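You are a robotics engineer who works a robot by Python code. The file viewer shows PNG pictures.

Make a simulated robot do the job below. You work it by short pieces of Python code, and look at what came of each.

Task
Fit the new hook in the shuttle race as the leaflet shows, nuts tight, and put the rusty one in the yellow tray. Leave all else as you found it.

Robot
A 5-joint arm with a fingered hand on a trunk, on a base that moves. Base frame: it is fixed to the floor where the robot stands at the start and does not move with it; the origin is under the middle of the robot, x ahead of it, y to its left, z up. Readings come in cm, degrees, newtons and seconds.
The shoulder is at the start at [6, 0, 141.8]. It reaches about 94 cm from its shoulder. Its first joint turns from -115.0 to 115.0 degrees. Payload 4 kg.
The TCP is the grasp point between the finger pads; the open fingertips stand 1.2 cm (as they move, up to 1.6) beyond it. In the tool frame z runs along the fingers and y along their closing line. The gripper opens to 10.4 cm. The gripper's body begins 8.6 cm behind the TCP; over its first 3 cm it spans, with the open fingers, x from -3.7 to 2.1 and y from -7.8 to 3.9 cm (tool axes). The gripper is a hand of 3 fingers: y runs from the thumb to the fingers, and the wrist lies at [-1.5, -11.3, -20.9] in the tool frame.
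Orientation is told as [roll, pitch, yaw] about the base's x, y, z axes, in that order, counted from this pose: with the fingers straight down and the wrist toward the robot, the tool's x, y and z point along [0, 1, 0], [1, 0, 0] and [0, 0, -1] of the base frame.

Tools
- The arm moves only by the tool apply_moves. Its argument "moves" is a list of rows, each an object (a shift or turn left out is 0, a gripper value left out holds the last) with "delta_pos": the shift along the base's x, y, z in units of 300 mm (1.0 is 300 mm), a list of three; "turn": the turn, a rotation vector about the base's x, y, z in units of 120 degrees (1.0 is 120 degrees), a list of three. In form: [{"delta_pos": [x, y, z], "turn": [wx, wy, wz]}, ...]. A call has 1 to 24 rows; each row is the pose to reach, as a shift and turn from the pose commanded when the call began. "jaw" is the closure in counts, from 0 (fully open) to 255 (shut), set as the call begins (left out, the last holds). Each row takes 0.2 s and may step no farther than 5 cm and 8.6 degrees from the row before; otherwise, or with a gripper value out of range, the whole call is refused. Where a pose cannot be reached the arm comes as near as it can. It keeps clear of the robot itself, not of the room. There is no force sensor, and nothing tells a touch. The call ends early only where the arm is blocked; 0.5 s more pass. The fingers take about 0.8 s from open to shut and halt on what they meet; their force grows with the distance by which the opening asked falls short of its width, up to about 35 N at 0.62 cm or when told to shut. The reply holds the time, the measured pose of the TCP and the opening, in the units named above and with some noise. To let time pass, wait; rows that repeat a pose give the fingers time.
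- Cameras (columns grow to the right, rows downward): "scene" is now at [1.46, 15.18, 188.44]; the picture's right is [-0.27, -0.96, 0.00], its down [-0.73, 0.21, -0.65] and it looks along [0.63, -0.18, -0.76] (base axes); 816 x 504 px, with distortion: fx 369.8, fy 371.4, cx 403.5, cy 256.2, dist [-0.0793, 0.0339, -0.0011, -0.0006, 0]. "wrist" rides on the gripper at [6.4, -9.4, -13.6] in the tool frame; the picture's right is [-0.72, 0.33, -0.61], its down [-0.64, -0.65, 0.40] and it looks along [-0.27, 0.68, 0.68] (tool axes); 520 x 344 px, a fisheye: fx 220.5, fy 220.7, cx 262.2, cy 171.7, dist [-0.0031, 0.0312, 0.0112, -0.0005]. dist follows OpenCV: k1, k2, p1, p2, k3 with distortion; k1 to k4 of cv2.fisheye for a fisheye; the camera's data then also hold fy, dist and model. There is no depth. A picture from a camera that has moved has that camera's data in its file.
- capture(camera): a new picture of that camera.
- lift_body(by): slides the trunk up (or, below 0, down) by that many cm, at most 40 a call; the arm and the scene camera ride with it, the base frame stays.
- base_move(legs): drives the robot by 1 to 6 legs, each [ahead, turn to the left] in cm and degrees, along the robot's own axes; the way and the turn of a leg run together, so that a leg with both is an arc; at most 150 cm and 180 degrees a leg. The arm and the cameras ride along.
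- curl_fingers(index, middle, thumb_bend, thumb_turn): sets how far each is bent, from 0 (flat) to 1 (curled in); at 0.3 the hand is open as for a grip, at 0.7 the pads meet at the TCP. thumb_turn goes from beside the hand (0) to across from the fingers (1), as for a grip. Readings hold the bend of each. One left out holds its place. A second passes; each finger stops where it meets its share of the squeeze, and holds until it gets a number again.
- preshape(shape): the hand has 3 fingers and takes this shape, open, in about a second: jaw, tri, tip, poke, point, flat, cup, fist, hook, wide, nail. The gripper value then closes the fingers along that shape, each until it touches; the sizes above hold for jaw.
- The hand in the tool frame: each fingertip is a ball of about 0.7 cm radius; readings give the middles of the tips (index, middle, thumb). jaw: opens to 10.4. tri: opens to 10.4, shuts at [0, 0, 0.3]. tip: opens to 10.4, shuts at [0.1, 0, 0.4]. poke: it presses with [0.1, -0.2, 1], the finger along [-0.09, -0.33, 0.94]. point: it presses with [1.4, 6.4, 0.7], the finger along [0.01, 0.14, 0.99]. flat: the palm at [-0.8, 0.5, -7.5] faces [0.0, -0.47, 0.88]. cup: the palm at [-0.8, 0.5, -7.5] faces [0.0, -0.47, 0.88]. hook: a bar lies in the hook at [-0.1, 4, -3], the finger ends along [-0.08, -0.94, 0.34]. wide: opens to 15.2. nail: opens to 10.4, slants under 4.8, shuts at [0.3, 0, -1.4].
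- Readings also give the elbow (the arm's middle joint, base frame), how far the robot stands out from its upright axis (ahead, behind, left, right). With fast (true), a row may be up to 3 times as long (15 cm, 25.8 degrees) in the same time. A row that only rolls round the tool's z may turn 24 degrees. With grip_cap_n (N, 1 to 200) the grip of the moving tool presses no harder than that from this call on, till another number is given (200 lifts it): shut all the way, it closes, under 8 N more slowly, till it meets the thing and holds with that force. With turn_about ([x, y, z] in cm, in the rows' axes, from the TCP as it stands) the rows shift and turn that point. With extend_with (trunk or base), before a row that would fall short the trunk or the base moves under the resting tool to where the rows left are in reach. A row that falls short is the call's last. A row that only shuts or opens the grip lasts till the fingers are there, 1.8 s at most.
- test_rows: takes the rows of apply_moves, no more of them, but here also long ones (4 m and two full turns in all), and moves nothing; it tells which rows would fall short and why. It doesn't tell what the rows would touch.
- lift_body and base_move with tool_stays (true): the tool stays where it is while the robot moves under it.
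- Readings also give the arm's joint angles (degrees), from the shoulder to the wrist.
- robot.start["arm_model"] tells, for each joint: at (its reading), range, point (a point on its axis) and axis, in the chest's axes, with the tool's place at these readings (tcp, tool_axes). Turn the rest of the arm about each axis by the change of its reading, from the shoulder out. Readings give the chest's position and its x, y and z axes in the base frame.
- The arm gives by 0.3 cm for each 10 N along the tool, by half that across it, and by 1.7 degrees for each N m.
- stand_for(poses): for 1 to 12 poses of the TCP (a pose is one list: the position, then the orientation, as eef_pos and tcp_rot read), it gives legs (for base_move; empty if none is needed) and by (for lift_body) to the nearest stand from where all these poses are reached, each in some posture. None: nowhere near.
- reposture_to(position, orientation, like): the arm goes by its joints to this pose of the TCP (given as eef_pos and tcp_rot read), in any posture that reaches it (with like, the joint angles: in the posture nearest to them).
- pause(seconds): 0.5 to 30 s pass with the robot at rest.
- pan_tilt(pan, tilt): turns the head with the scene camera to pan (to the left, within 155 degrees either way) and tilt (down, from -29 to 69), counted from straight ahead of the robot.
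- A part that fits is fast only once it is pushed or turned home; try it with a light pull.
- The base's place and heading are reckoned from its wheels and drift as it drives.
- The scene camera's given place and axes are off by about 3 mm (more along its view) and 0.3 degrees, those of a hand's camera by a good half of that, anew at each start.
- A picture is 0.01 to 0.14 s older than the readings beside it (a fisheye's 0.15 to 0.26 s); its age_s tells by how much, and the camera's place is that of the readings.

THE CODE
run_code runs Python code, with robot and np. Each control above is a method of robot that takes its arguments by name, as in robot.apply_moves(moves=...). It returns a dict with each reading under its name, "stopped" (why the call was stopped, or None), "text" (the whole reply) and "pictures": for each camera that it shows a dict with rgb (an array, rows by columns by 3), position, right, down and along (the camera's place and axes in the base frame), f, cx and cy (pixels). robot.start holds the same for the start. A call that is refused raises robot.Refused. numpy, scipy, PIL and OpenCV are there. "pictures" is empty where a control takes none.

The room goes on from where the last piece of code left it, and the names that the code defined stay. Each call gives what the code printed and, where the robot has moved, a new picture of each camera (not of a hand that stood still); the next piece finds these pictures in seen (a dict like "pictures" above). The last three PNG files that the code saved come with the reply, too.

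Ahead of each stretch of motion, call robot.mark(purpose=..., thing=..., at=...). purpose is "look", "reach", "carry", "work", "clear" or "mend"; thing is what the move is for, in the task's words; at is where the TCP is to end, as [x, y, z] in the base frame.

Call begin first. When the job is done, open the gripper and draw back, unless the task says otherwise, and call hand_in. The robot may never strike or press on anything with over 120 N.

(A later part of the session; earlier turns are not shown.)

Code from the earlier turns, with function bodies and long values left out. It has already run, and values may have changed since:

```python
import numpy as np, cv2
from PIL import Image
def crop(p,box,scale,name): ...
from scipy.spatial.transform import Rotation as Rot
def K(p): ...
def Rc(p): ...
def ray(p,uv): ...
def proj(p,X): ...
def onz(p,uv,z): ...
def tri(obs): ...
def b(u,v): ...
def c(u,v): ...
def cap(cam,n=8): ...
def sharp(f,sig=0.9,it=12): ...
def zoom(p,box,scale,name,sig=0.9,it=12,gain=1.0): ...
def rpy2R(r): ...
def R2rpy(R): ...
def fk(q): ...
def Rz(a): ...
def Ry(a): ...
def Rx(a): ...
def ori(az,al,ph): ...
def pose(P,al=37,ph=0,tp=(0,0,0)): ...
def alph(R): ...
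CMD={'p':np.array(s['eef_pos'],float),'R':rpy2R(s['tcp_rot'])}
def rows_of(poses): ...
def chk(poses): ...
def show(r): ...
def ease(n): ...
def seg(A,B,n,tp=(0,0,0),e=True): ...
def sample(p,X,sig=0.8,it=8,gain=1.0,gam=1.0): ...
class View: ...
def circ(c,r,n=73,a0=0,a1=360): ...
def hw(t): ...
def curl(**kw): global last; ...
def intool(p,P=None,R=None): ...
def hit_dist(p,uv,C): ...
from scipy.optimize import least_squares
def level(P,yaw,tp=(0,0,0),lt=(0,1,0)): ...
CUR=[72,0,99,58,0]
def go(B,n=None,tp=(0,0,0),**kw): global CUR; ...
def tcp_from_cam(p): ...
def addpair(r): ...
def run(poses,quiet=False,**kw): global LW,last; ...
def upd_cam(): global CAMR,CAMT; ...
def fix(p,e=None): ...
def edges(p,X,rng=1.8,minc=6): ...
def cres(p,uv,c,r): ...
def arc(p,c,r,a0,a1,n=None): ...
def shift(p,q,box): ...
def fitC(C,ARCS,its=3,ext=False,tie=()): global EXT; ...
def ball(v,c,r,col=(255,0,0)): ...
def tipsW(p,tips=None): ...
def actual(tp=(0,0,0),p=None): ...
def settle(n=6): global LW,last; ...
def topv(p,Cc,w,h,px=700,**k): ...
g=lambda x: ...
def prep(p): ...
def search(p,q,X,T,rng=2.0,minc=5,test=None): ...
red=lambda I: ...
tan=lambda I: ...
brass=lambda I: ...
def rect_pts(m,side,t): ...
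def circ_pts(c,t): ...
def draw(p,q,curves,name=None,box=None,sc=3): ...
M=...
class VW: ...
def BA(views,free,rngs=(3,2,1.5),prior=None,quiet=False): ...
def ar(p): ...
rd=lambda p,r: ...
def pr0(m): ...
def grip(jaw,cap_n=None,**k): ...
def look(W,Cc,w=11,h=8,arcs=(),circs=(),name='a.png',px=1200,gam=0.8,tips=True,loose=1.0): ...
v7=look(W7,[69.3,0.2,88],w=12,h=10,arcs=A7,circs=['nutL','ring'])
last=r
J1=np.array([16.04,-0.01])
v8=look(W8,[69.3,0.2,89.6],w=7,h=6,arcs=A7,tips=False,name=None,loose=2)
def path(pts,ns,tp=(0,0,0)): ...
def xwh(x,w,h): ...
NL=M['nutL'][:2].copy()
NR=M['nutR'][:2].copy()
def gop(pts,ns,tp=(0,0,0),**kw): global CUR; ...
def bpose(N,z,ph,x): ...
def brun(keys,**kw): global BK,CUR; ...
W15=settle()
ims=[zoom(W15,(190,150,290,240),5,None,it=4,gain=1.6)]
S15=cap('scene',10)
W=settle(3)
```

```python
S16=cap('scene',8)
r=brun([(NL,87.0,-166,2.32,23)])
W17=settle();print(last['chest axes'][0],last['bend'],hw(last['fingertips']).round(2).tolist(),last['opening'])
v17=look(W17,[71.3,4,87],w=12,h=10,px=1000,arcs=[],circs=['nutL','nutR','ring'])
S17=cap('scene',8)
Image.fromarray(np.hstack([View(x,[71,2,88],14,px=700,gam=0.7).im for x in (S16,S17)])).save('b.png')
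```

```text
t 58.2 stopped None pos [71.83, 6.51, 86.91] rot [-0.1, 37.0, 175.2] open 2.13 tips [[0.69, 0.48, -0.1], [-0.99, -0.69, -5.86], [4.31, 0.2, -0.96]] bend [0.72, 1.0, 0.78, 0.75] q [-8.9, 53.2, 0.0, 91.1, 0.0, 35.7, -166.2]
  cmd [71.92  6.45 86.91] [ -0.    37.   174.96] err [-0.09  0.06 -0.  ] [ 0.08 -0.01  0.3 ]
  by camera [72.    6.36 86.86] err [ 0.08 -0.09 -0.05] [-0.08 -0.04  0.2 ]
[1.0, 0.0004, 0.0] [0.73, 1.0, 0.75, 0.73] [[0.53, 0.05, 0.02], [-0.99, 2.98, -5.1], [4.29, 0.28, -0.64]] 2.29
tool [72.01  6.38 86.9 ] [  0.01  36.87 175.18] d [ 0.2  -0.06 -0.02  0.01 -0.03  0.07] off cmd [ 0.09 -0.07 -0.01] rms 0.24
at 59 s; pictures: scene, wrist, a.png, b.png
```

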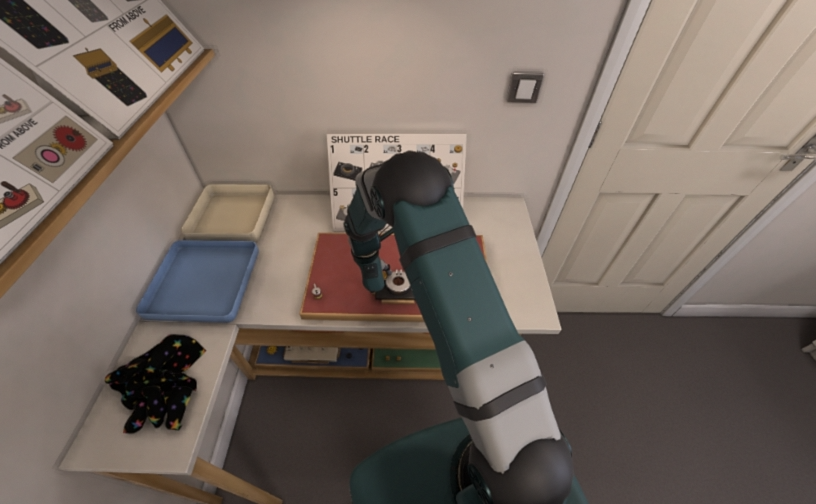

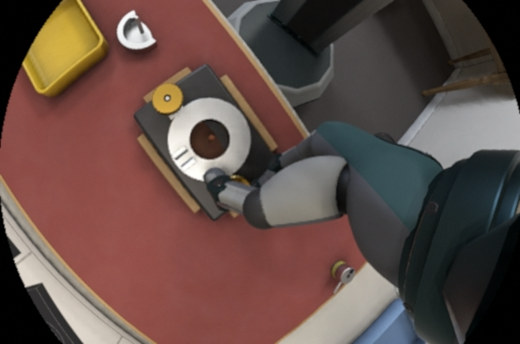

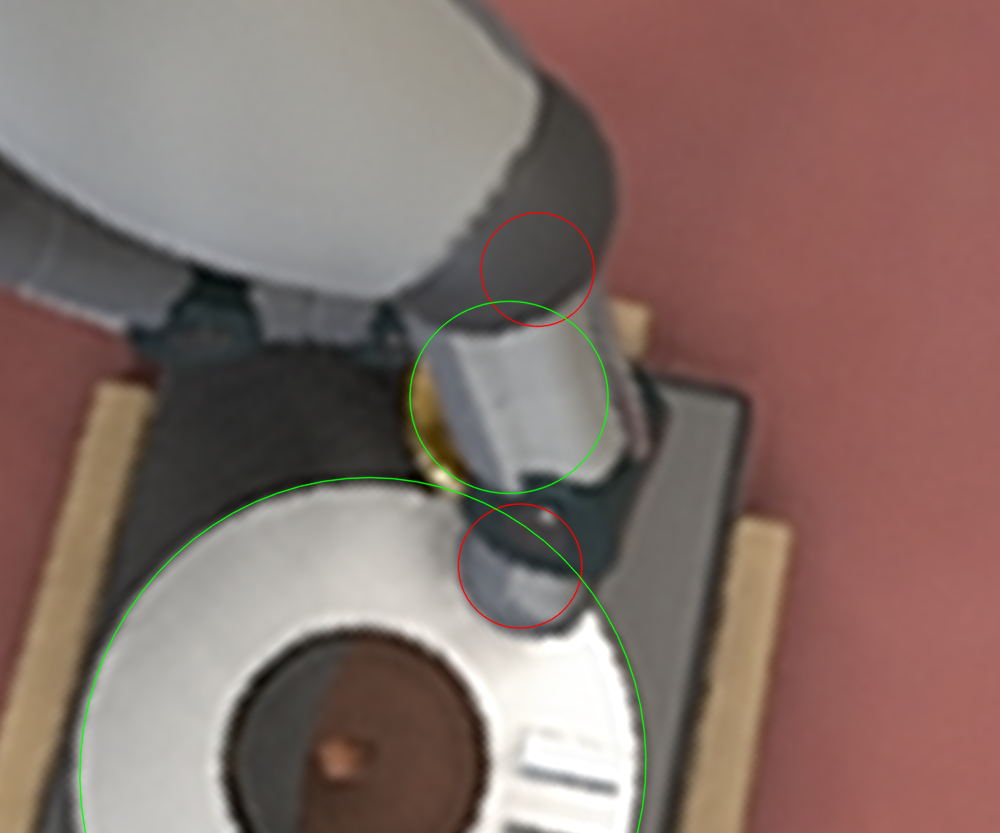

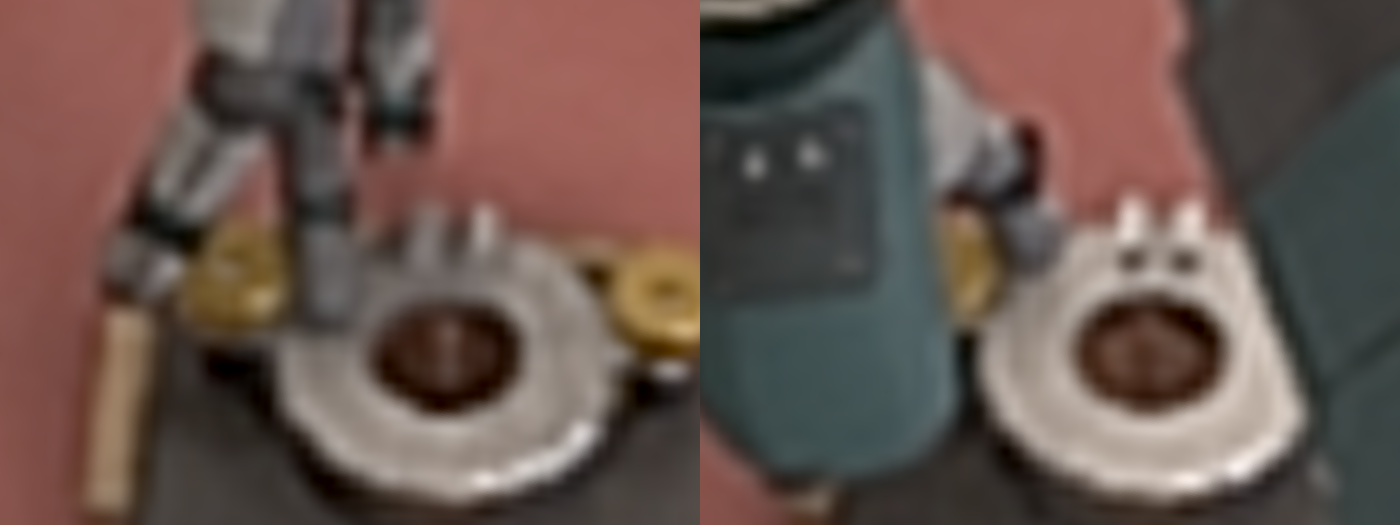

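```python
r=curl(thumb_turn=0.56)
r=brun([(NL,87.1,-164,2.72,1),(NL,87.1,10,2.72,12)])
W18=settle();print(last['bend'],hw(last['fingertips']).round(2).tolist(),last['opening'])
v18=look(W18,[71.3,4,87],w=10,h=8,px=1000,arcs=[('nutR',-90,90)],circs=['nutL','nutR','ring'])
S18=cap('scene',12)
Image.fromarray(np.hstack([View(x,[71,2,87],12,px=700,gam=0.7).im for x in (S16,S18)])).save('b.png')
```

```text
bend [0.72, 1.0, 0.82, 0.74] open 2.4 stopped None tips [[0.61, 0.2, 0.15], [-0.99, -0.69, -5.86], [4.11, 1.05, -1.44]]
 x,w,h [[0.61, 0.06945484853665135, 0.2401583311375036], [-0.99, 2.975577533738371, -5.095256454852049], [4.11, 1.705180918888607, -0.518129360158451]]
t 63.2 stopped None pos [70.53, 1.53, 87.07] rot [0.0, 37.0, -10.7] open 3.04 tips [[0.66, -0.01, -0.01], [-0.99, -0.69, -5.86], [4.97, 0.14, -1.17]] bend [0.73, 1.0, 0.79, 0.67] q [0.6, 58.7, 0.0, 78.9, 0.0, 42.3, 10.0]
  cmd [70.48  1.56 87.01] [ -0.    37.   -10.56] err [ 0.05 -0.03  0.06] [-0.    0.   -0.14]
  by camera [70.5   1.51 86.96] err [ 0.01 -0.05 -0.05] [ 0.06 -0.11 -0.  ]
[0.73, 1.0, 0.79, 0.67] [[0.66, -0.0, -0.01], [-0.99, 2.98, -5.1], [4.97, 0.82, -0.85]] 3.05
tool [70.6   1.55 87.02] [  0.03  36.97 -10.6 ] d [ 0.09  0.02  0.   -0.01  0.02  0.  ] off cmd [ 0.12 -0.01  0.01] rms 0.25
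at 64 s; pictures: scene, wrist, a.png, b.png
```

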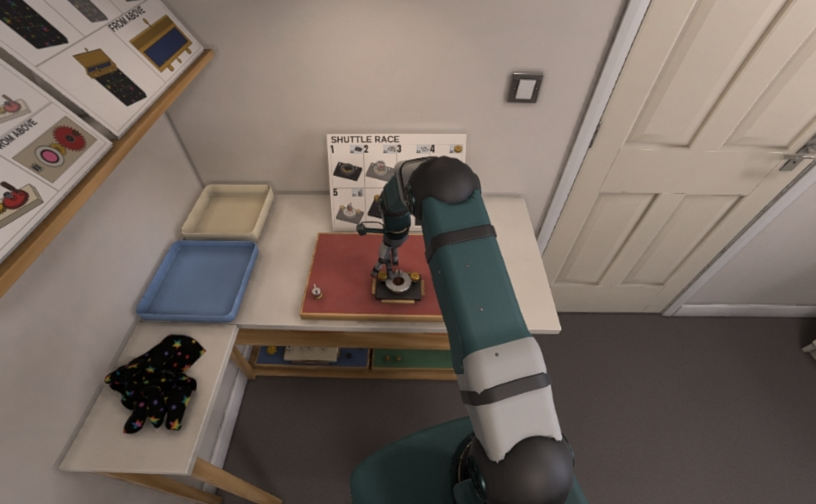

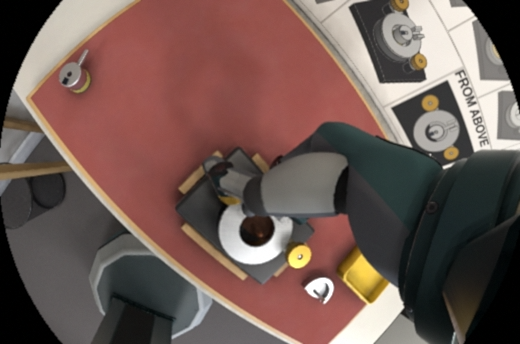

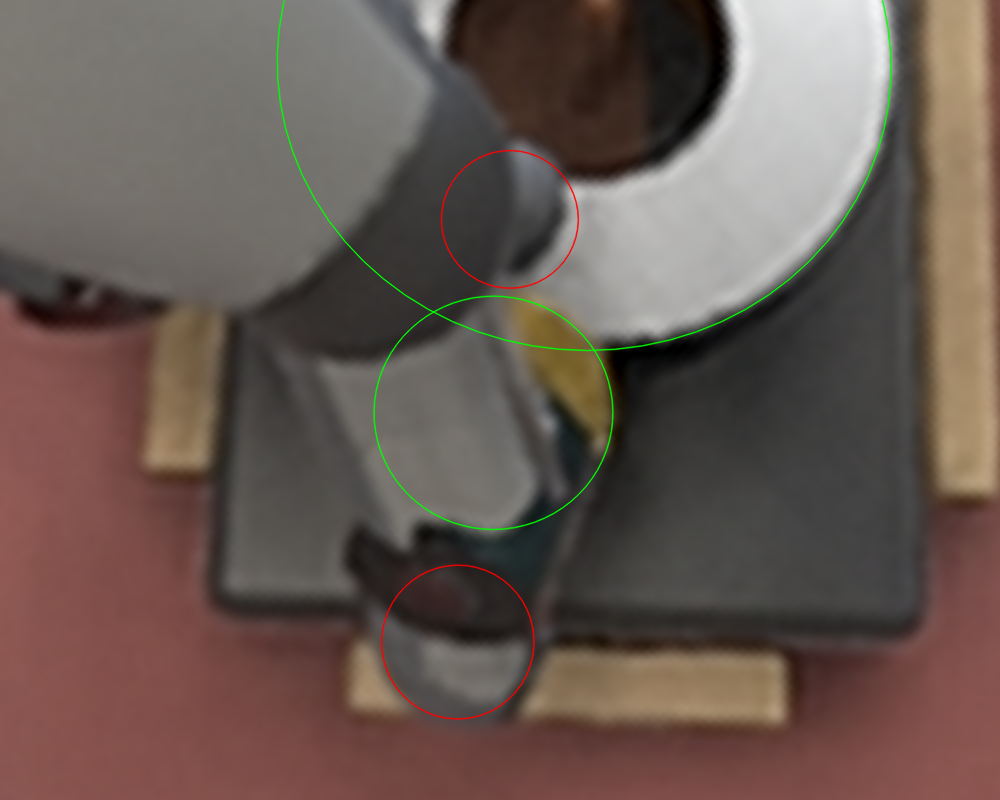

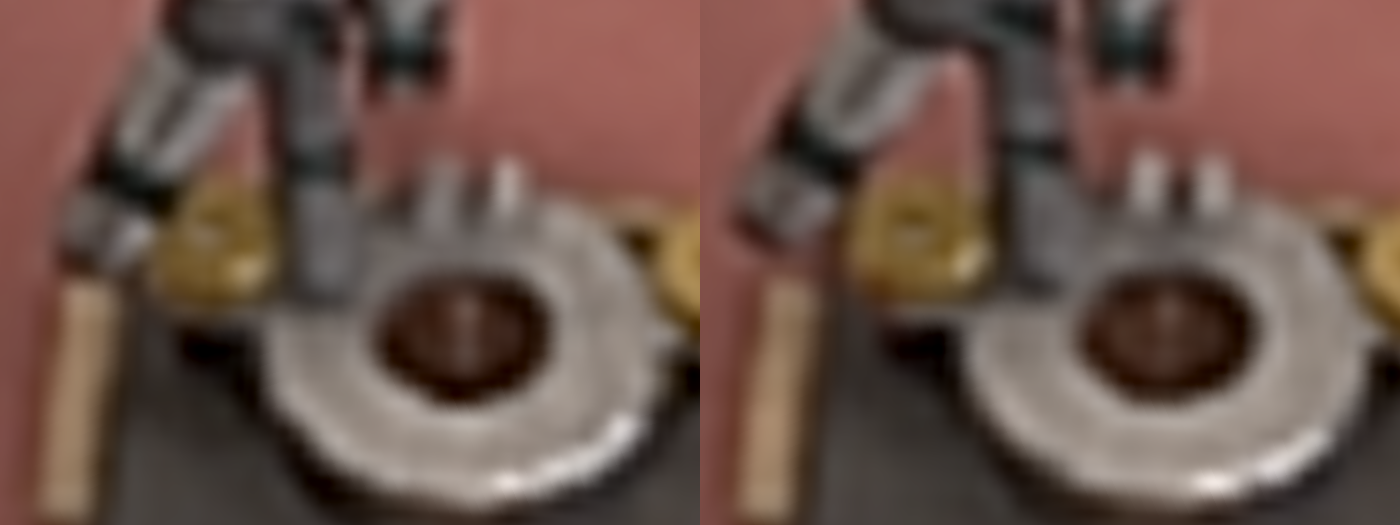

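```python
def nutrise(S,N,show_=False):
    v=View(S,[*N,87.2],4.4,h=4.4,px=220,it=8);I=v.im.astype(float)
    w=np.clip((I[...,1]-I[...,2])/(I[...,1]+I[...,2]+20)-0.12,0,0.15)*(I[...,1]>35)
    yy,xx=np.mgrid[:220,:220];w*=np.hypot(xx-110,yy-110)<90
    col=w[:,95:125].mean(1);k=np.where(col>col.max()/2)[0]
    v2=View(S,M['hole'][:3],4.6,h=4.6,px=230,it=8);J=v2.im.astype(float);yy2,xx2=np.mgrid[:230,:230]
    w2=np.clip((110-J[...,1])/40,0,1)*(np.hypot(xx2-115,(yy2-115)*1.2)<100)
    hc=np.array([(w2*xx2).sum(),(w2*yy2).sum()])/w2.sum()-115
    nc=np.array([(w*xx).sum(),(w*yy).sum()])/w.sum()-110
    d=S['position']-np.r_[N,87];ce=np.hypot(*d[:2])/np.linalg.norm(d)
    return dict(nut=nc/50,hole=hc/50,top=(k[0]-110)/50,bot=(k[-1]-110)/50,rise=-(nc[1]-hc[1])/50/ce)
for S in (S15,S16,S18): print(nutrise(S,NL),'\n   R',nutrise(S,NR))
```

```text
{'nut': array([-0.17, -0.28]), 'hole': array([-0.16, -0.36]), 'top': np.float64(-1.38), 'bot': np.float64(0.66), 'rise': np.float64(-0.13407381143941038)} 
   R {'nut': array([-0.24, -0.38]), 'hole': array([-0.16, -0.36]), 'top': np.float64(-1.42), 'bot': np.float64(0.82), 'rise': np.float64(0.03326994222676844)}
{'nut': array([-0.06, -0.26]), 'hole': array([-0.17, -0.35]), 'top': np.float64(-1.32), 'bot': np.float64(0.64), 'rise': np.float64(-0.15895613854647941)} 
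   R {'nut': array([-0.25, -0.39]), 'hole': array([-0.17, -0.35]), 'top': np.float64(-1.4), 'bot': np.float64(0.82), 'rise': np.float64(0.05394368063317458)}
{'nut': array([-0.05, -0.37]), 'hole': array([-0.13, -0.37]), 'top': np.float64(-1.42), 'bot': np.float64(0.74), 'rise': np.float64(-0.011623081519502663)} 
   R {'nut': array([-0.18, -0.4 ]), 'hole': array([-0.13, -0.37]), 'top': np.float64(-1.42), 'bot': np.float64(0.82), 'rise': np.float64(0.043873984245747594)}
at 64 s; pictures: none, as the robot has not moved
```

```python
OFF=np.array([0.09,-0.04,0.02])
def st(tag=''): print(tag,last['bend'],hw(last['fingertips'])[[0,2]].round(2).tolist(),last['opening'])
r=brun([(NL,86.98,10,2.33,1)],quiet=True)
r=robot.curl_fingers(thumb_turn=0.654);last=r;st('closed')
r=brun([(NL,87.1,-166,2.33,16)],quiet=True);st('turned')
r=robot.curl_fingers(thumb_turn=0.56);last=r;st('opened')
```

```text
closed [0.73, 1.0, 0.71, 0.74] [[0.72, 0.09, -0.05], [4.18, 0.25, -0.76]] 2.15
turned [0.73, 1.0, 0.77, 0.75] [[0.72, 0.09, -0.05], [4.2, 0.52, -0.59]] 2.12
opened [0.73, 1.0, 0.8, 0.67] [[0.68, 0.06, 0.11], [4.96, 0.64, -0.75]] 2.91
at 70 s; pictures: scene, wrist
```

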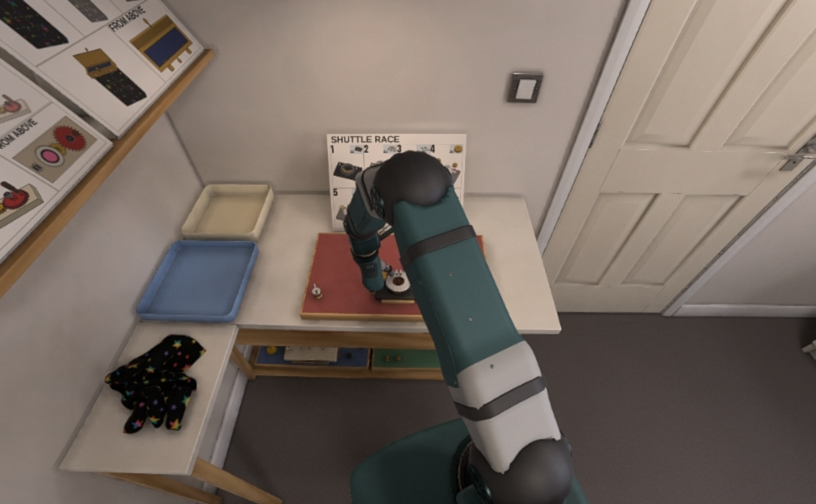

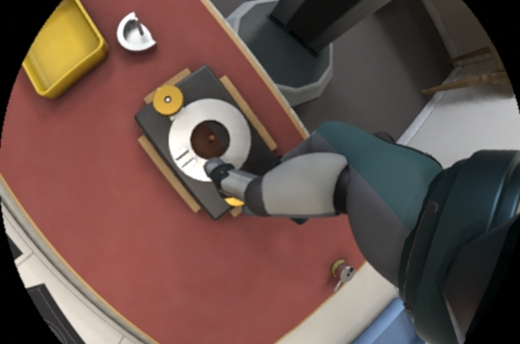

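```python
W19=cap('wrist',6);v19=look(W19,[70,2,86],w=12,h=10,px=900,arcs=[('nutR',-90,90)],circs=['nutL','nutR','ring'])
r=brun([(NL,87.15,-164,2.68,1),(NL,87.15,10,2.68,10)],quiet=True);st('back')
S19=cap('scene',12);print(nutrise(S19,NL),'\n   R',nutrise(S19,NR))
Image.fromarray(np.hstack([View(x,[71,3,87],8,h=8,px=480,gam=0.7).im for x in (S16,S18,S19)])).save('b.png')
```

```text
tool [72.03  6.35 87.09] [  0.08  36.86 174.96] d [ 0.07 -0.13  0.05 -0.    0.04  0.03] off cmd [ 0.14 -0.14  0.04] rms 0.28
back [0.73, 1.0, 0.8, 0.67] [[0.5, -0.02, 0.03], [4.96, 0.71, -0.81]] 3.09
{'nut': array([-0.09, -0.33]), 'hole': array([-0.15, -0.37]), 'top': np.float64(-1.42), 'bot': np.float64(0.64), 'rise': np.float64(-0.055717795483955466)} 
   R {'nut': array([-0.21, -0.37]), 'hole': array([-0.15, -0.37]), 'top': np.float64(-1.42), 'bot': np.float64(0.84), 'rise': np.float64(-0.001178933396669838)}
at 73 s; pictures: scene, wrist, a.png, b.png
```

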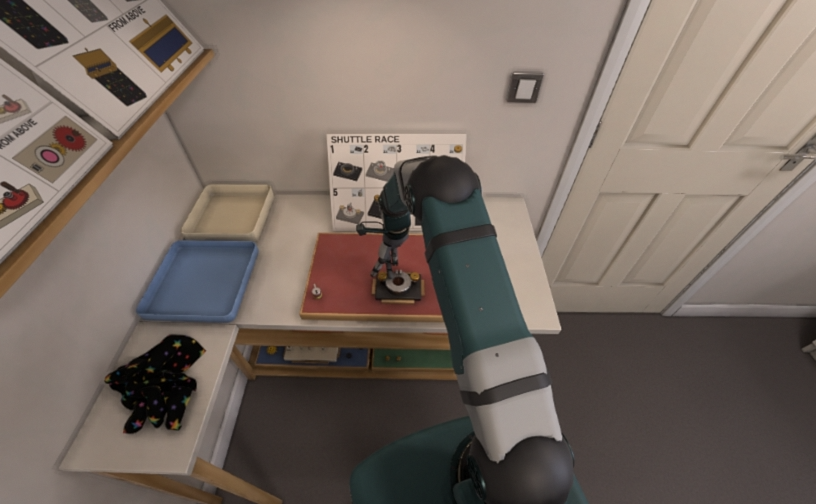

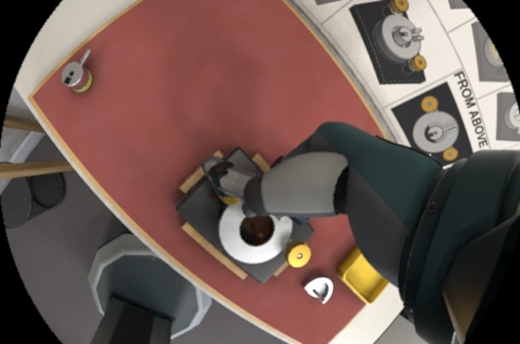

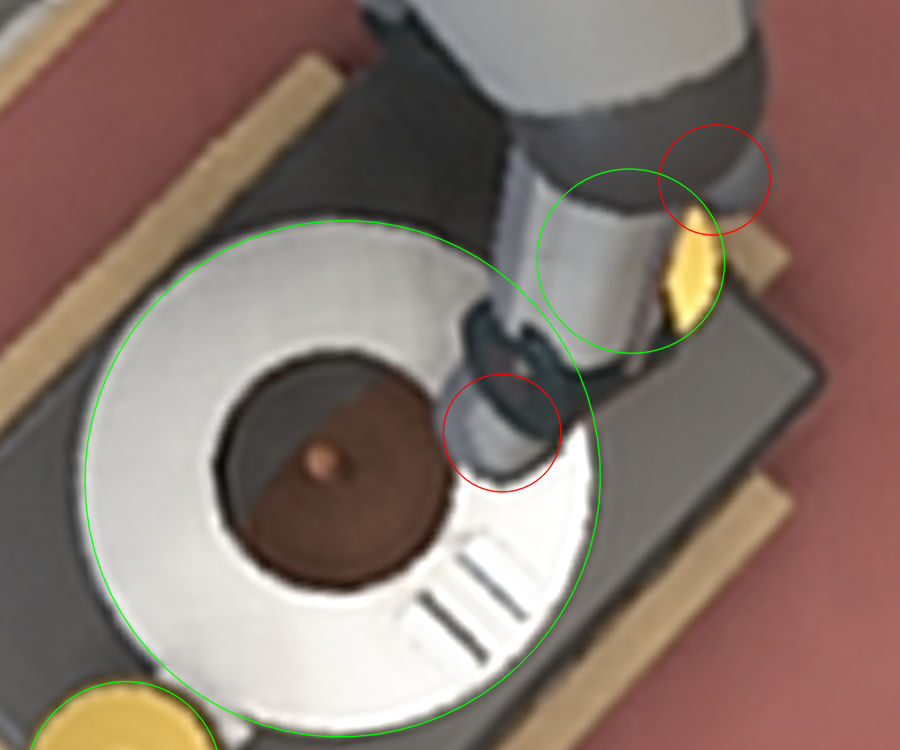

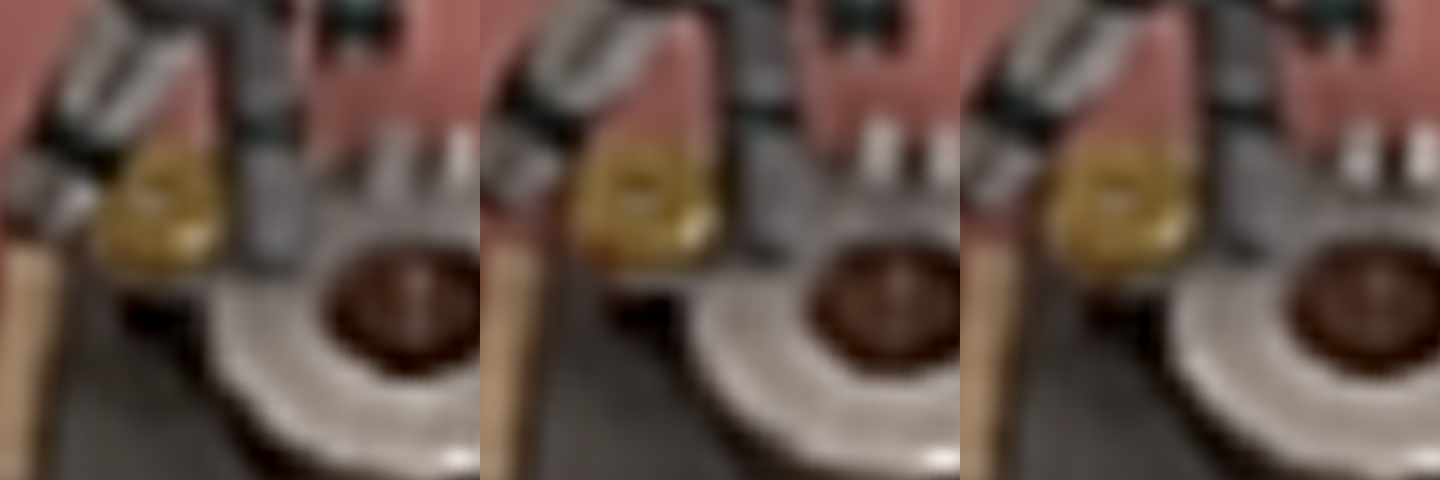

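```python
robot.mark(purpose='mend',thing='left nut',at=[*NL,87.1])
r=brun([(NL,90.8,10,2.68,3)],quiet=True)
TP=np.array([0,0,0.33]);OFF=np.array([-0.03,-0.06,0.02])
az_n=np.degrees(np.arctan2(*(NL-J1)[::-1]));print(az_n)
o=level(np.r_[NL,87.1],az_n-26,TP);print(o)
r=gop([[*(np.r_[NL,90.2]-OFF),*o]],[8],tp=TP,jaw=168)
W20=settle(8)
v20=look(W20,[70.5,2,87],w=12,h=9,arcs=[('ring',100,200),('hole',0,360)],circs=['nutL','nutR','ring'])
```

```text
4.309135106334456
[40.74 28.98]
t 76.3 stopped None pos [71.41, 4.11, 90.59] rot [18.6, -0.3, -21.8] open 3.21 tips [[-0.01, 2.47, 0.42], [-0.98, -0.35, -4.7], [0.03, -2.58, 0.31]] bend [0.56, 0.93, 0.57, 1.0] q [-1.1, 43.4, 0.0, 116.6, 0.0, -21.1, 29.1]
  cmd [71.41  4.13 90.49] [ 18.43   0.   -21.63] err [ 0.   -0.02  0.1 ] [ 0.04 -0.34 -0.17]
  by camera [71.37  4.06 90.43] err [-0.03 -0.06 -0.06] [-0.06 -0.32 -0.03]
tool [71.45  4.18 90.5 ] [ 18.42  -0.14 -21.59] d [ 0.09  0.11 -0.03 -0.1   0.01 -0.02] off cmd [0.04 0.05 0.01] rms 0.27
at 77 s; pictures: scene, wrist, a.png
```

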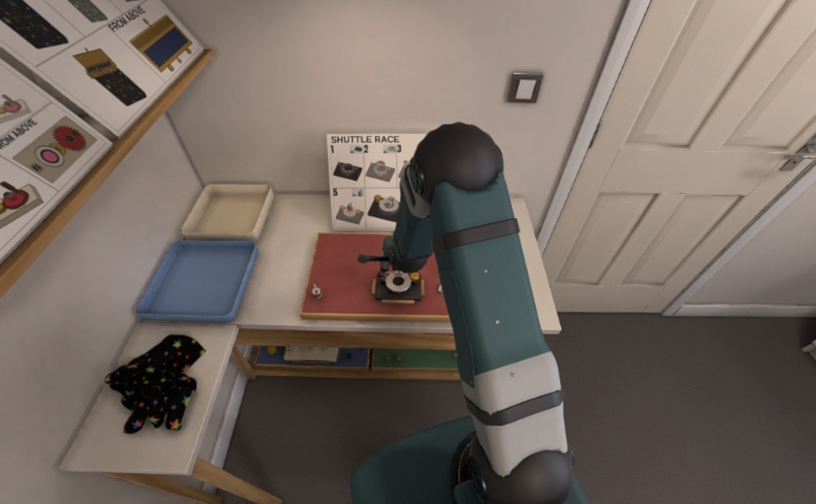

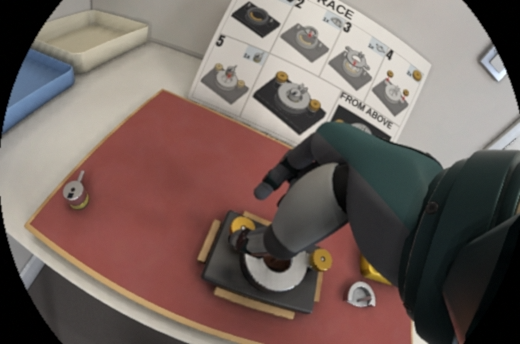

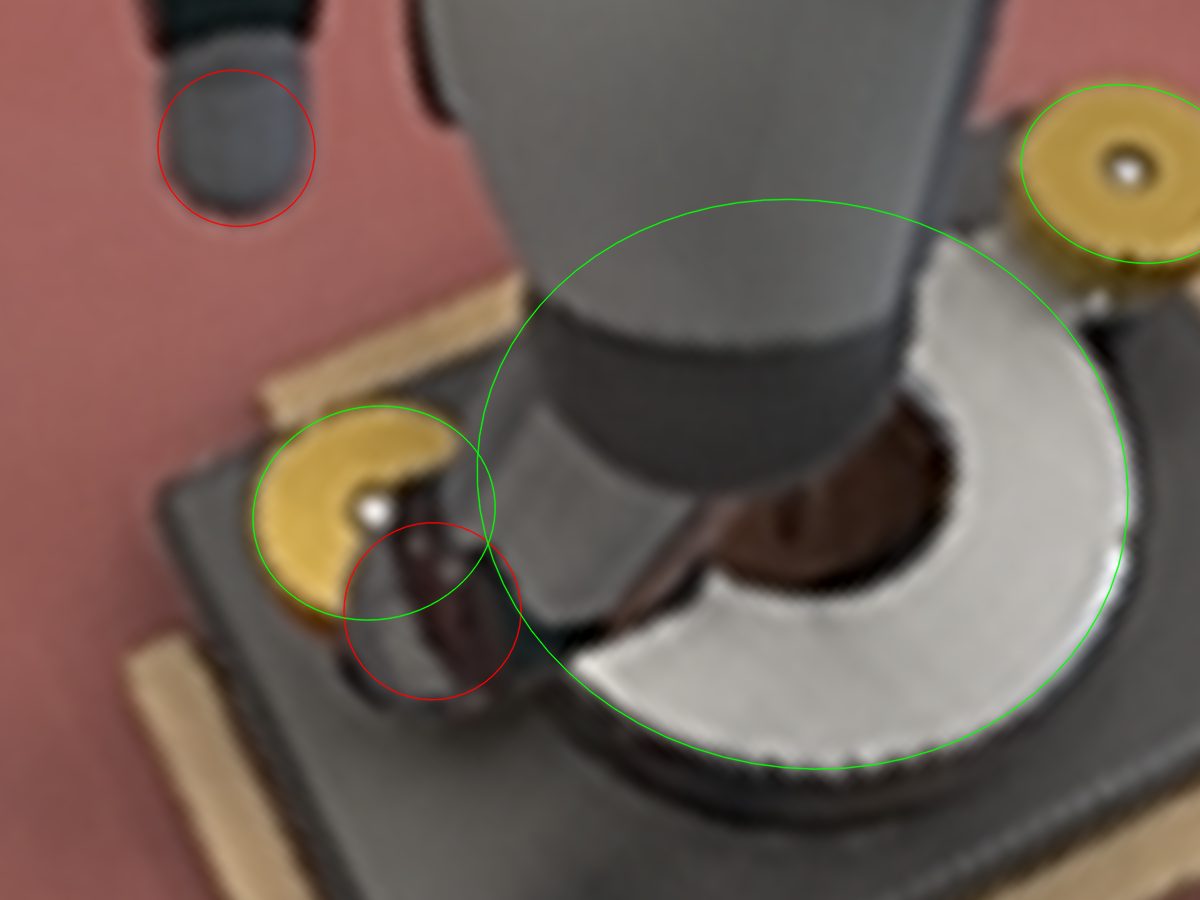

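```python
View(v20.pic(),[96,-5,93],46,h=32,px=1400,it=12).save('b.png')
OFF=np.array([0.04,0.03,0.01]);TP=np.array([0,-0.04,0.33])
def apose(N,z,psi,tp=None):
    tp=TP if tp is None else tp
    P=np.r_[N,z]-OFF;a=np.degrees(np.arctan2(*(P[:2]-J1)[::-1]));o=level(P,a+psi,tp);return P,o
def arun(keys,**kw):
    "keys: (N,z,psi,rows)"
    global AK,CUR
    ps=[]
    for N,z,psi,n in keys:
        B=np.r_[N,z,psi]
        for t in (ease(n) if n<6 else np.interp(np.arange(1,n+1),[0,1,n-1,n],[0,.6,n-1.4,n-.8])/(n-.8)):
            k=AK+(B-AK)*t;P,o=apose(k[:2],k[2],k[3]);ps.append(pose(P,*o,TP))
        AK=B
    c=chk(ps)
    if c[1][1]>8.6: kw['fast']=True
    r=run(ps,**kw);CUR=[*P,*o];return r
def tp_(tag=''): print(tag,'open',last['opening'],[last['fingertips'][0],last['fingertips'][2]],'pos err',np.array(last['eef_pos'])-CMD['p'],'rot err',Rot.from_matrix(rpy2R(last['tcp_rot'])@CMD['R'].T).as_rotvec(degrees=True))
AK=np.r_[NL,90.2,-26]
r=arun([(NL,87.08,-26,5)],quiet=True);tp_('down')
robot.mark(purpose='work',thing='left nut',at=[*NL,87.1])
r=grip(255,25,quiet=True);tp_('shut')
W21=settle(4);tp_('held')
v21=look(W21,[*NL,87],w=9,h=7,px=900,arcs=[('nutR',-90,90)],circs=['nutL','ring'])
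```

```text
down open 3.21 [[-0.01, 2.47, 0.42], [0.03, -2.58, 0.31]] pos err [-0.09 -0.04 -0.01] rot err [-0.11  0.04  0.02]
shut open 1.46 [[0.12, 1.42, 0.4], [-0.03, -1.79, 0.29]] pos err [-0.11 -0.07 -0.01] rot err [-0.11  0.04  0.02]
held open 1.4 [[-0.02, 1.4, 0.44], [-0.03, -1.79, 0.29]] pos err [-0.09 -0.05  0.01] rot err [-0.11  0.04  0.02]
tool [71.44  4.07 87.39] [ 18.41  -0.1  -21.63] d [ 0.12  0.04  0.06  0.01 -0.04  0.06] off cmd [0.07 0.04 0.01] rms 0.19
at 80 s; pictures: scene, wrist, b.png, a.png
```

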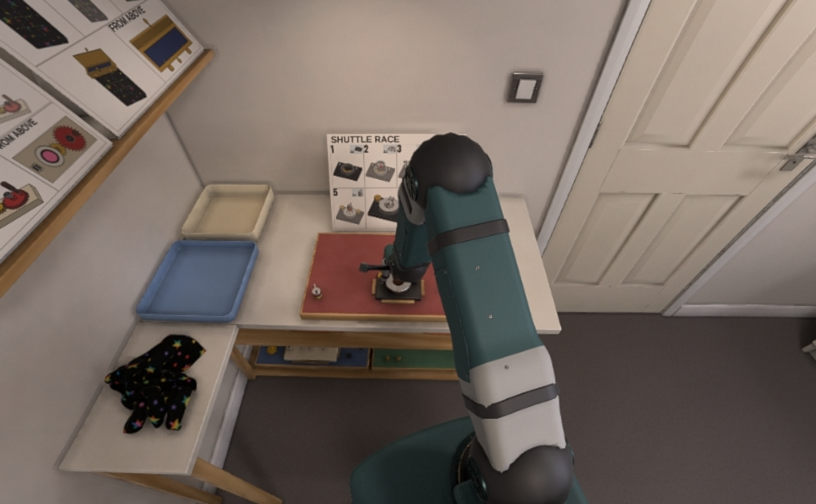

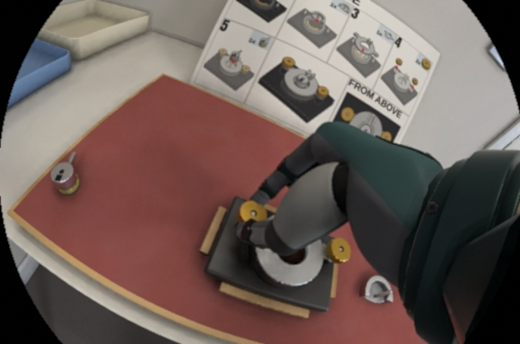

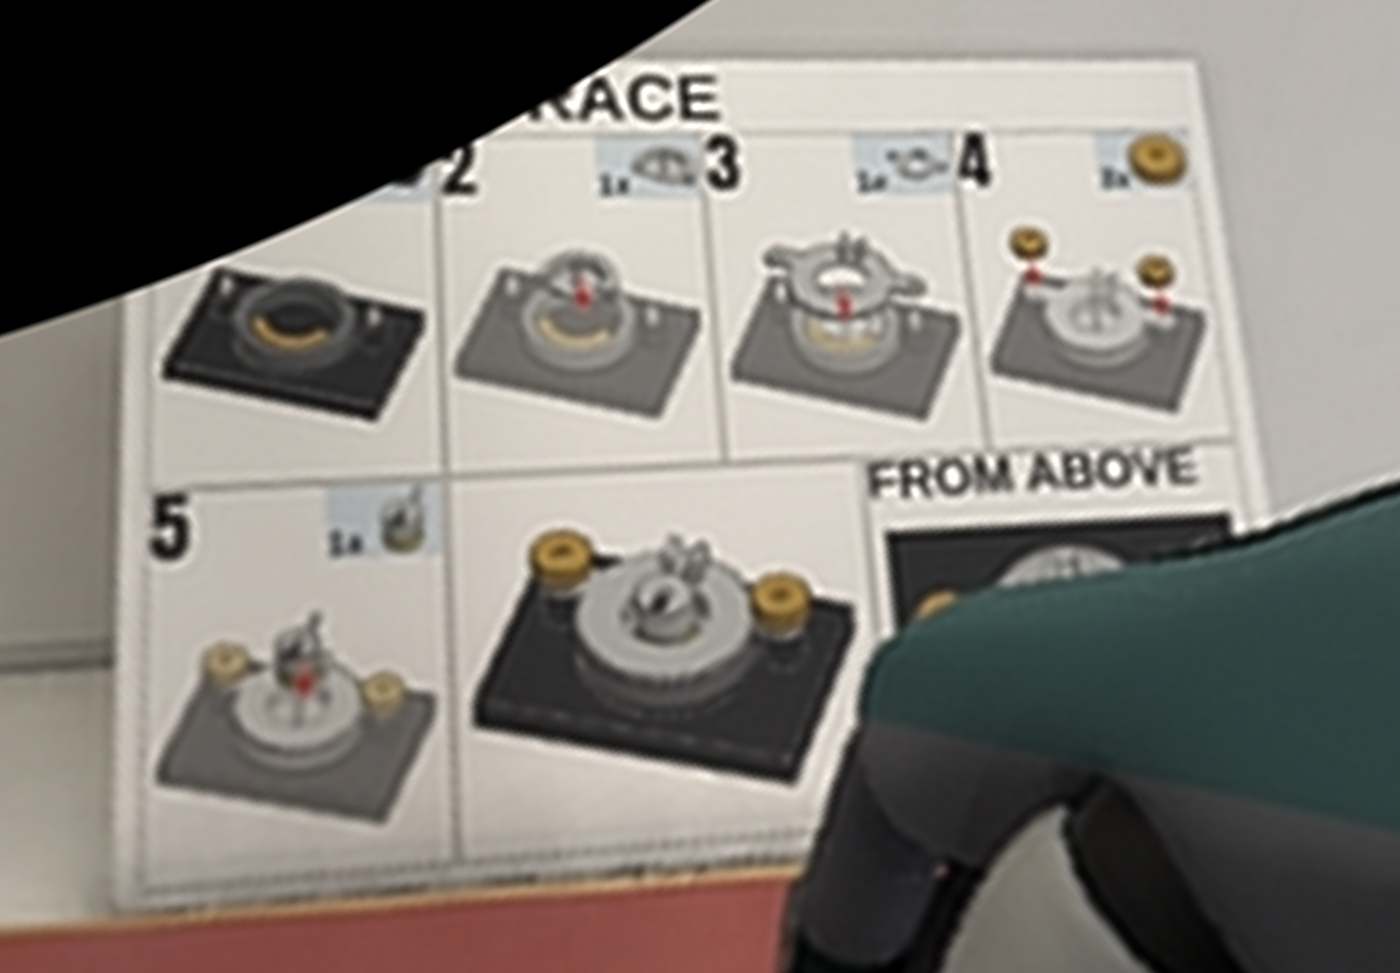

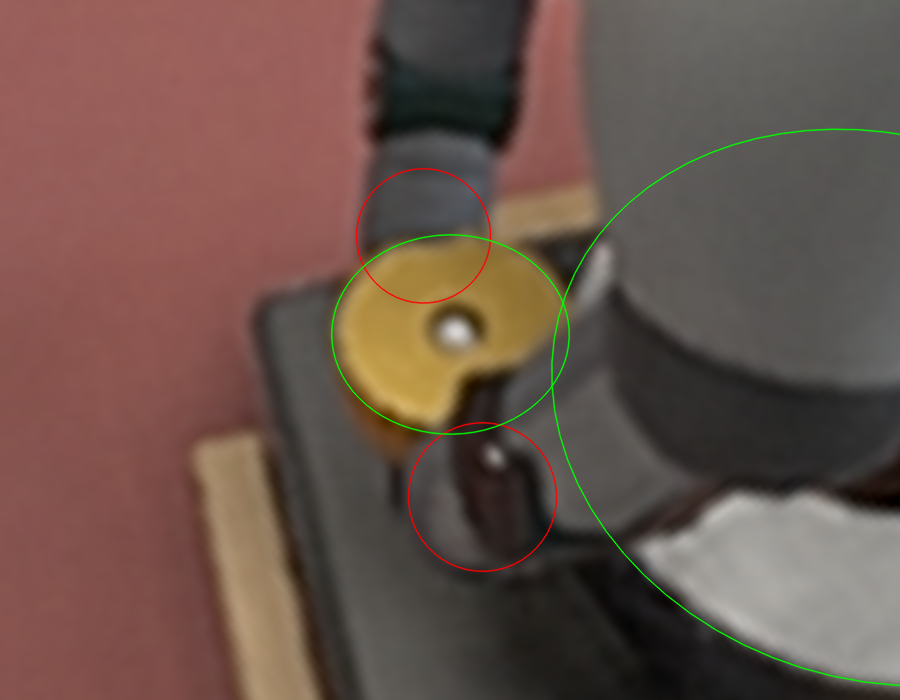

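```python
r=arun([(NL,87.12,28,11)],quiet=True);tp_('turned')
W22=settle(6);tp_('held')
v22=look(W22,[*NL,86.8],w=8,h=6,px=1000,arcs=[('nutR',-90,90),('ring',100,200)],circs=['nutL','ring'])
```

```text
turned open 1.38 [[-0.02, 1.4, 0.44], [0.05, -1.84, 0.29]] pos err [0.04 0.01 0.09] rot err [ 0.08  0.17 -0.08]
held open 1.35 [[-0.02, 1.4, 0.44], [-0.05, -1.71, 0.25]] pos err [0.02 0.03 0.08] rot err [ 0.18 -0.   -0.18]
tool [71.34  4.25 87.39] [-22.54   0.02  32.14] d [ 0.   -0.01 -0.06 -0.05 -0.    0.01] off cmd [ 0.   -0.01 -0.02] rms 0.33
at 83 s; pictures: scene, wrist, a.png
```

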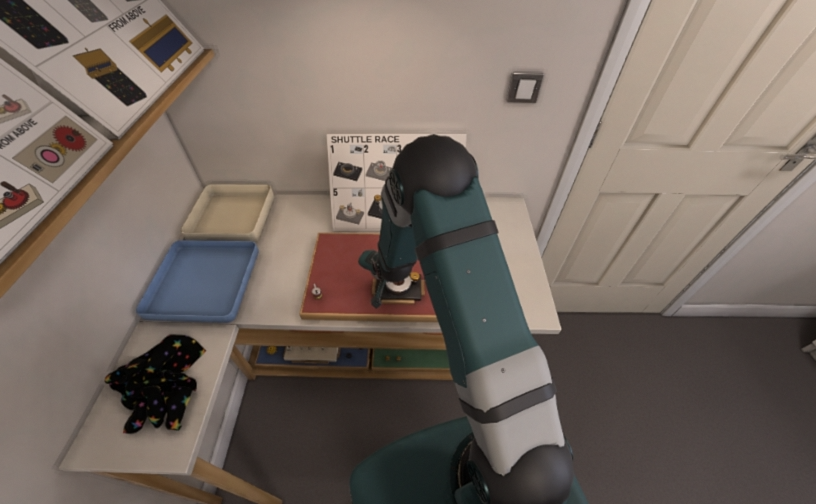

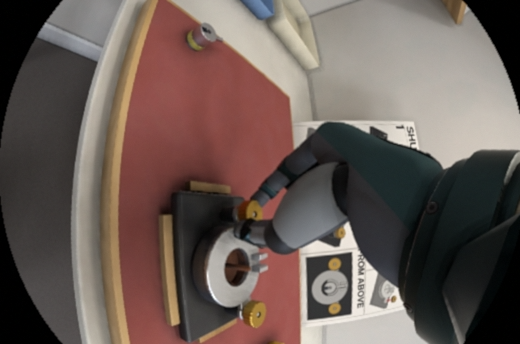

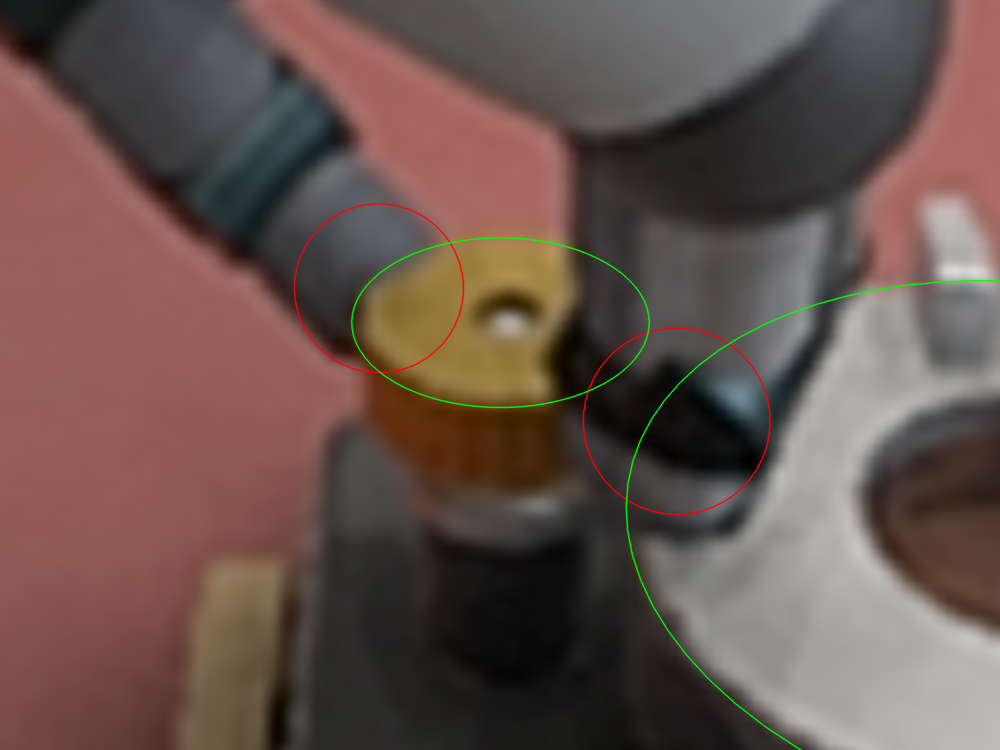

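```python
r=grip(168,quiet=True)
W23=settle(8);tp_('open')
v23=look(W23,[70,1,85.5],w=16,h=10,px=1200,circs=['nutL','nutR','ring'],name=None)
va=View(v22.pic(),[70,1,85.5],16,h=10,px=1200,gam=0.8)
for n in ['nutL','nutR','ring']: va.line(circ(M[n][:3],M[n][3]))
Image.fromarray(np.vstack([va.im,v23.v.im])).save('a.png')
```

```text
open open 3.32 [[0.0, 2.54, 0.47], [-0.03, -2.59, 0.33]] pos err [0.04 0.02 0.09] rot err [ 0.18 -0.   -0.18]
tool [71.34  4.24 87.41] [-22.54  -0.07  32.13] d [-0.02 -0.01 -0.04  0.   -0.03 -0.01] off cmd [-0.   -0.02 -0.  ] rms 0.21
at 85 s; pictures: scene, wrist, a.png
```

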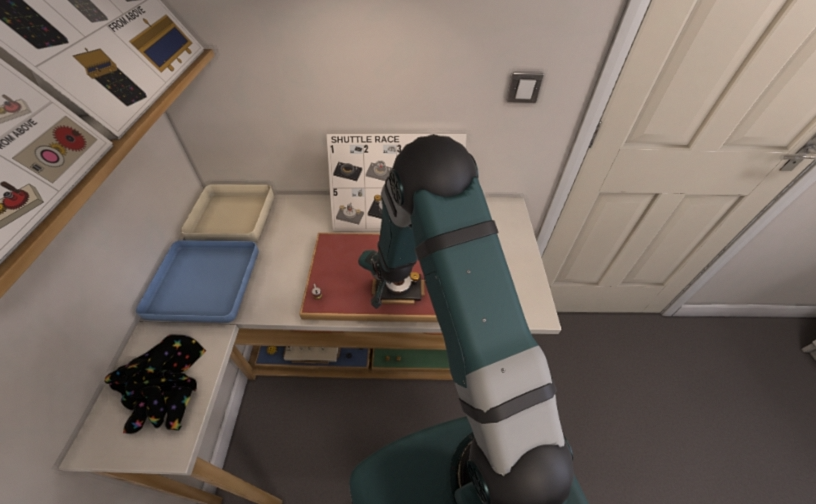

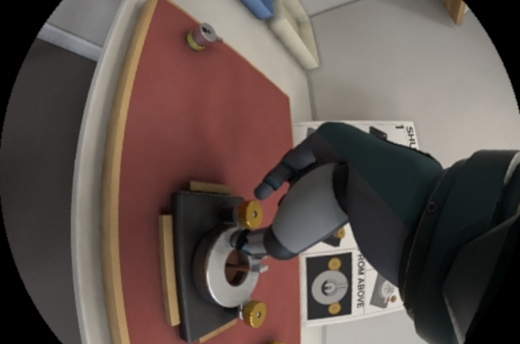

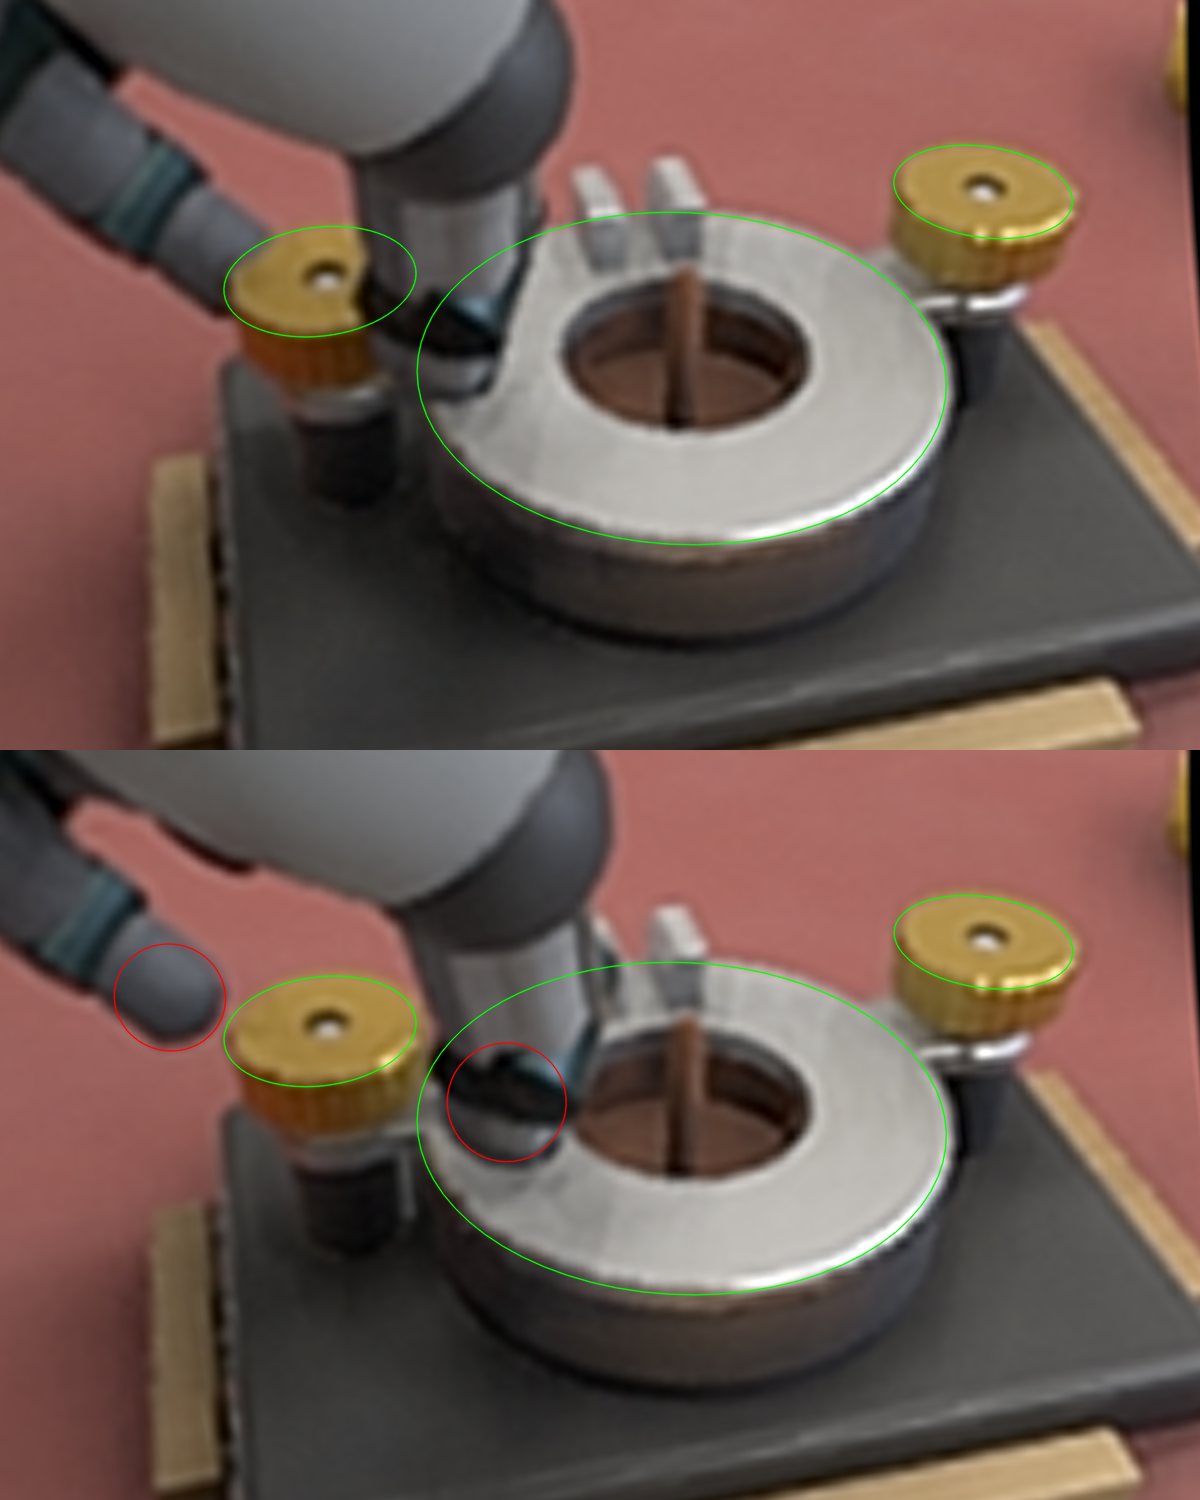

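```python
REF={k:M[k].copy() for k in('nutL','nutR','ring','hole','case')}
def rigid(x,c):
    c=c.copy();o=REF['ring'][:2];c[:2]=o+x[:2]+Rz(x[2])[:2,:2]@(c[:2]-o);return c
RACE=np.zeros(5)
def racefit(vws,fixz=(),quiet=False):
    "race shift, turn, and the rise of each nut"
    global RACE
    def mk(x):
        m=dict(M)
        for k in REF: m[k]=rigid(x,REF[k])
        m['nutL'][2]+=x[3];m['nutR'][2]+=x[4];return m
    x0=RACE.copy()
    for rng in (3,1.5):
        M.update(mk(RACE))
        for v in vws: v.measure(rng)
        w=np.array([1/.15,1/.15,1/1.,1/.5,1/.5])
        for i in fixz: w[i]=300
        f=lambda x:np.concatenate([v.res(mk(x[:5]),x[5+6*i:11+6*i]) for i,v in enumerate(vws)]+[(x[:5]-x0)*w])
        o=least_squares(f,np.concatenate([RACE]+[v.d for v in vws]),diff_step=None,max_nfev=20);RACE=o.x[:5]
        for i,v in enumerate(vws): v.d=o.x[5+6*i:11+6*i]
    M.update(mk(RACE));sd=np.sqrt(np.diag(np.linalg.pinv(o.jac.T@o.jac)))[:5]
    if not quiet: print('race',RACE.round(3).tolist(),'+-',sd.round(3).tolist(),'L',M['nutL'][:3],'R',M['nutR'][:3])
v23.arcs=[('nutL',-80,90),('nutL',130,230),('nutR',-90,90),('nutR',130,230),('ring',120,260),('ring',-45,-25),('hole',130,330)]
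racefit([v23],fixz=[4])
keep=RACE.copy()
for v in (v7,v8):
    RACE=np.zeros(5);racefit([v])
RACE=keep;racefit([v23],fixz=[4])
```

```text
race [0.009, -0.137, -0.16, 0.002, -0.0] +- [0.017, 0.018, 0.362, 0.03, 0.003] L [71.44  4.02 87.36] R [68.82 -4.39 87.36]
race [0.017, 0.019, -0.443, -0.054, 0.024] +- [0.02, 0.018, 0.547, 0.041, 0.038] L [71.46  4.16 87.3 ] R [68.81 -4.23 87.38]
race [0.035, 0.009, -0.058, -0.045, -0.003] +- [0.021, 0.019, 0.572, 0.043, 0.039] L [71.45  4.17 87.31] R [68.86 -4.24 87.36]
race [0.008, -0.139, -0.216, -0.001, -0.001] +- [0.017, 0.018, 0.367, 0.03, 0.003] L [71.44  4.02 87.36] R [68.82 -4.39 87.36]
at 85 s; pictures: none, as the robot has not moved
```

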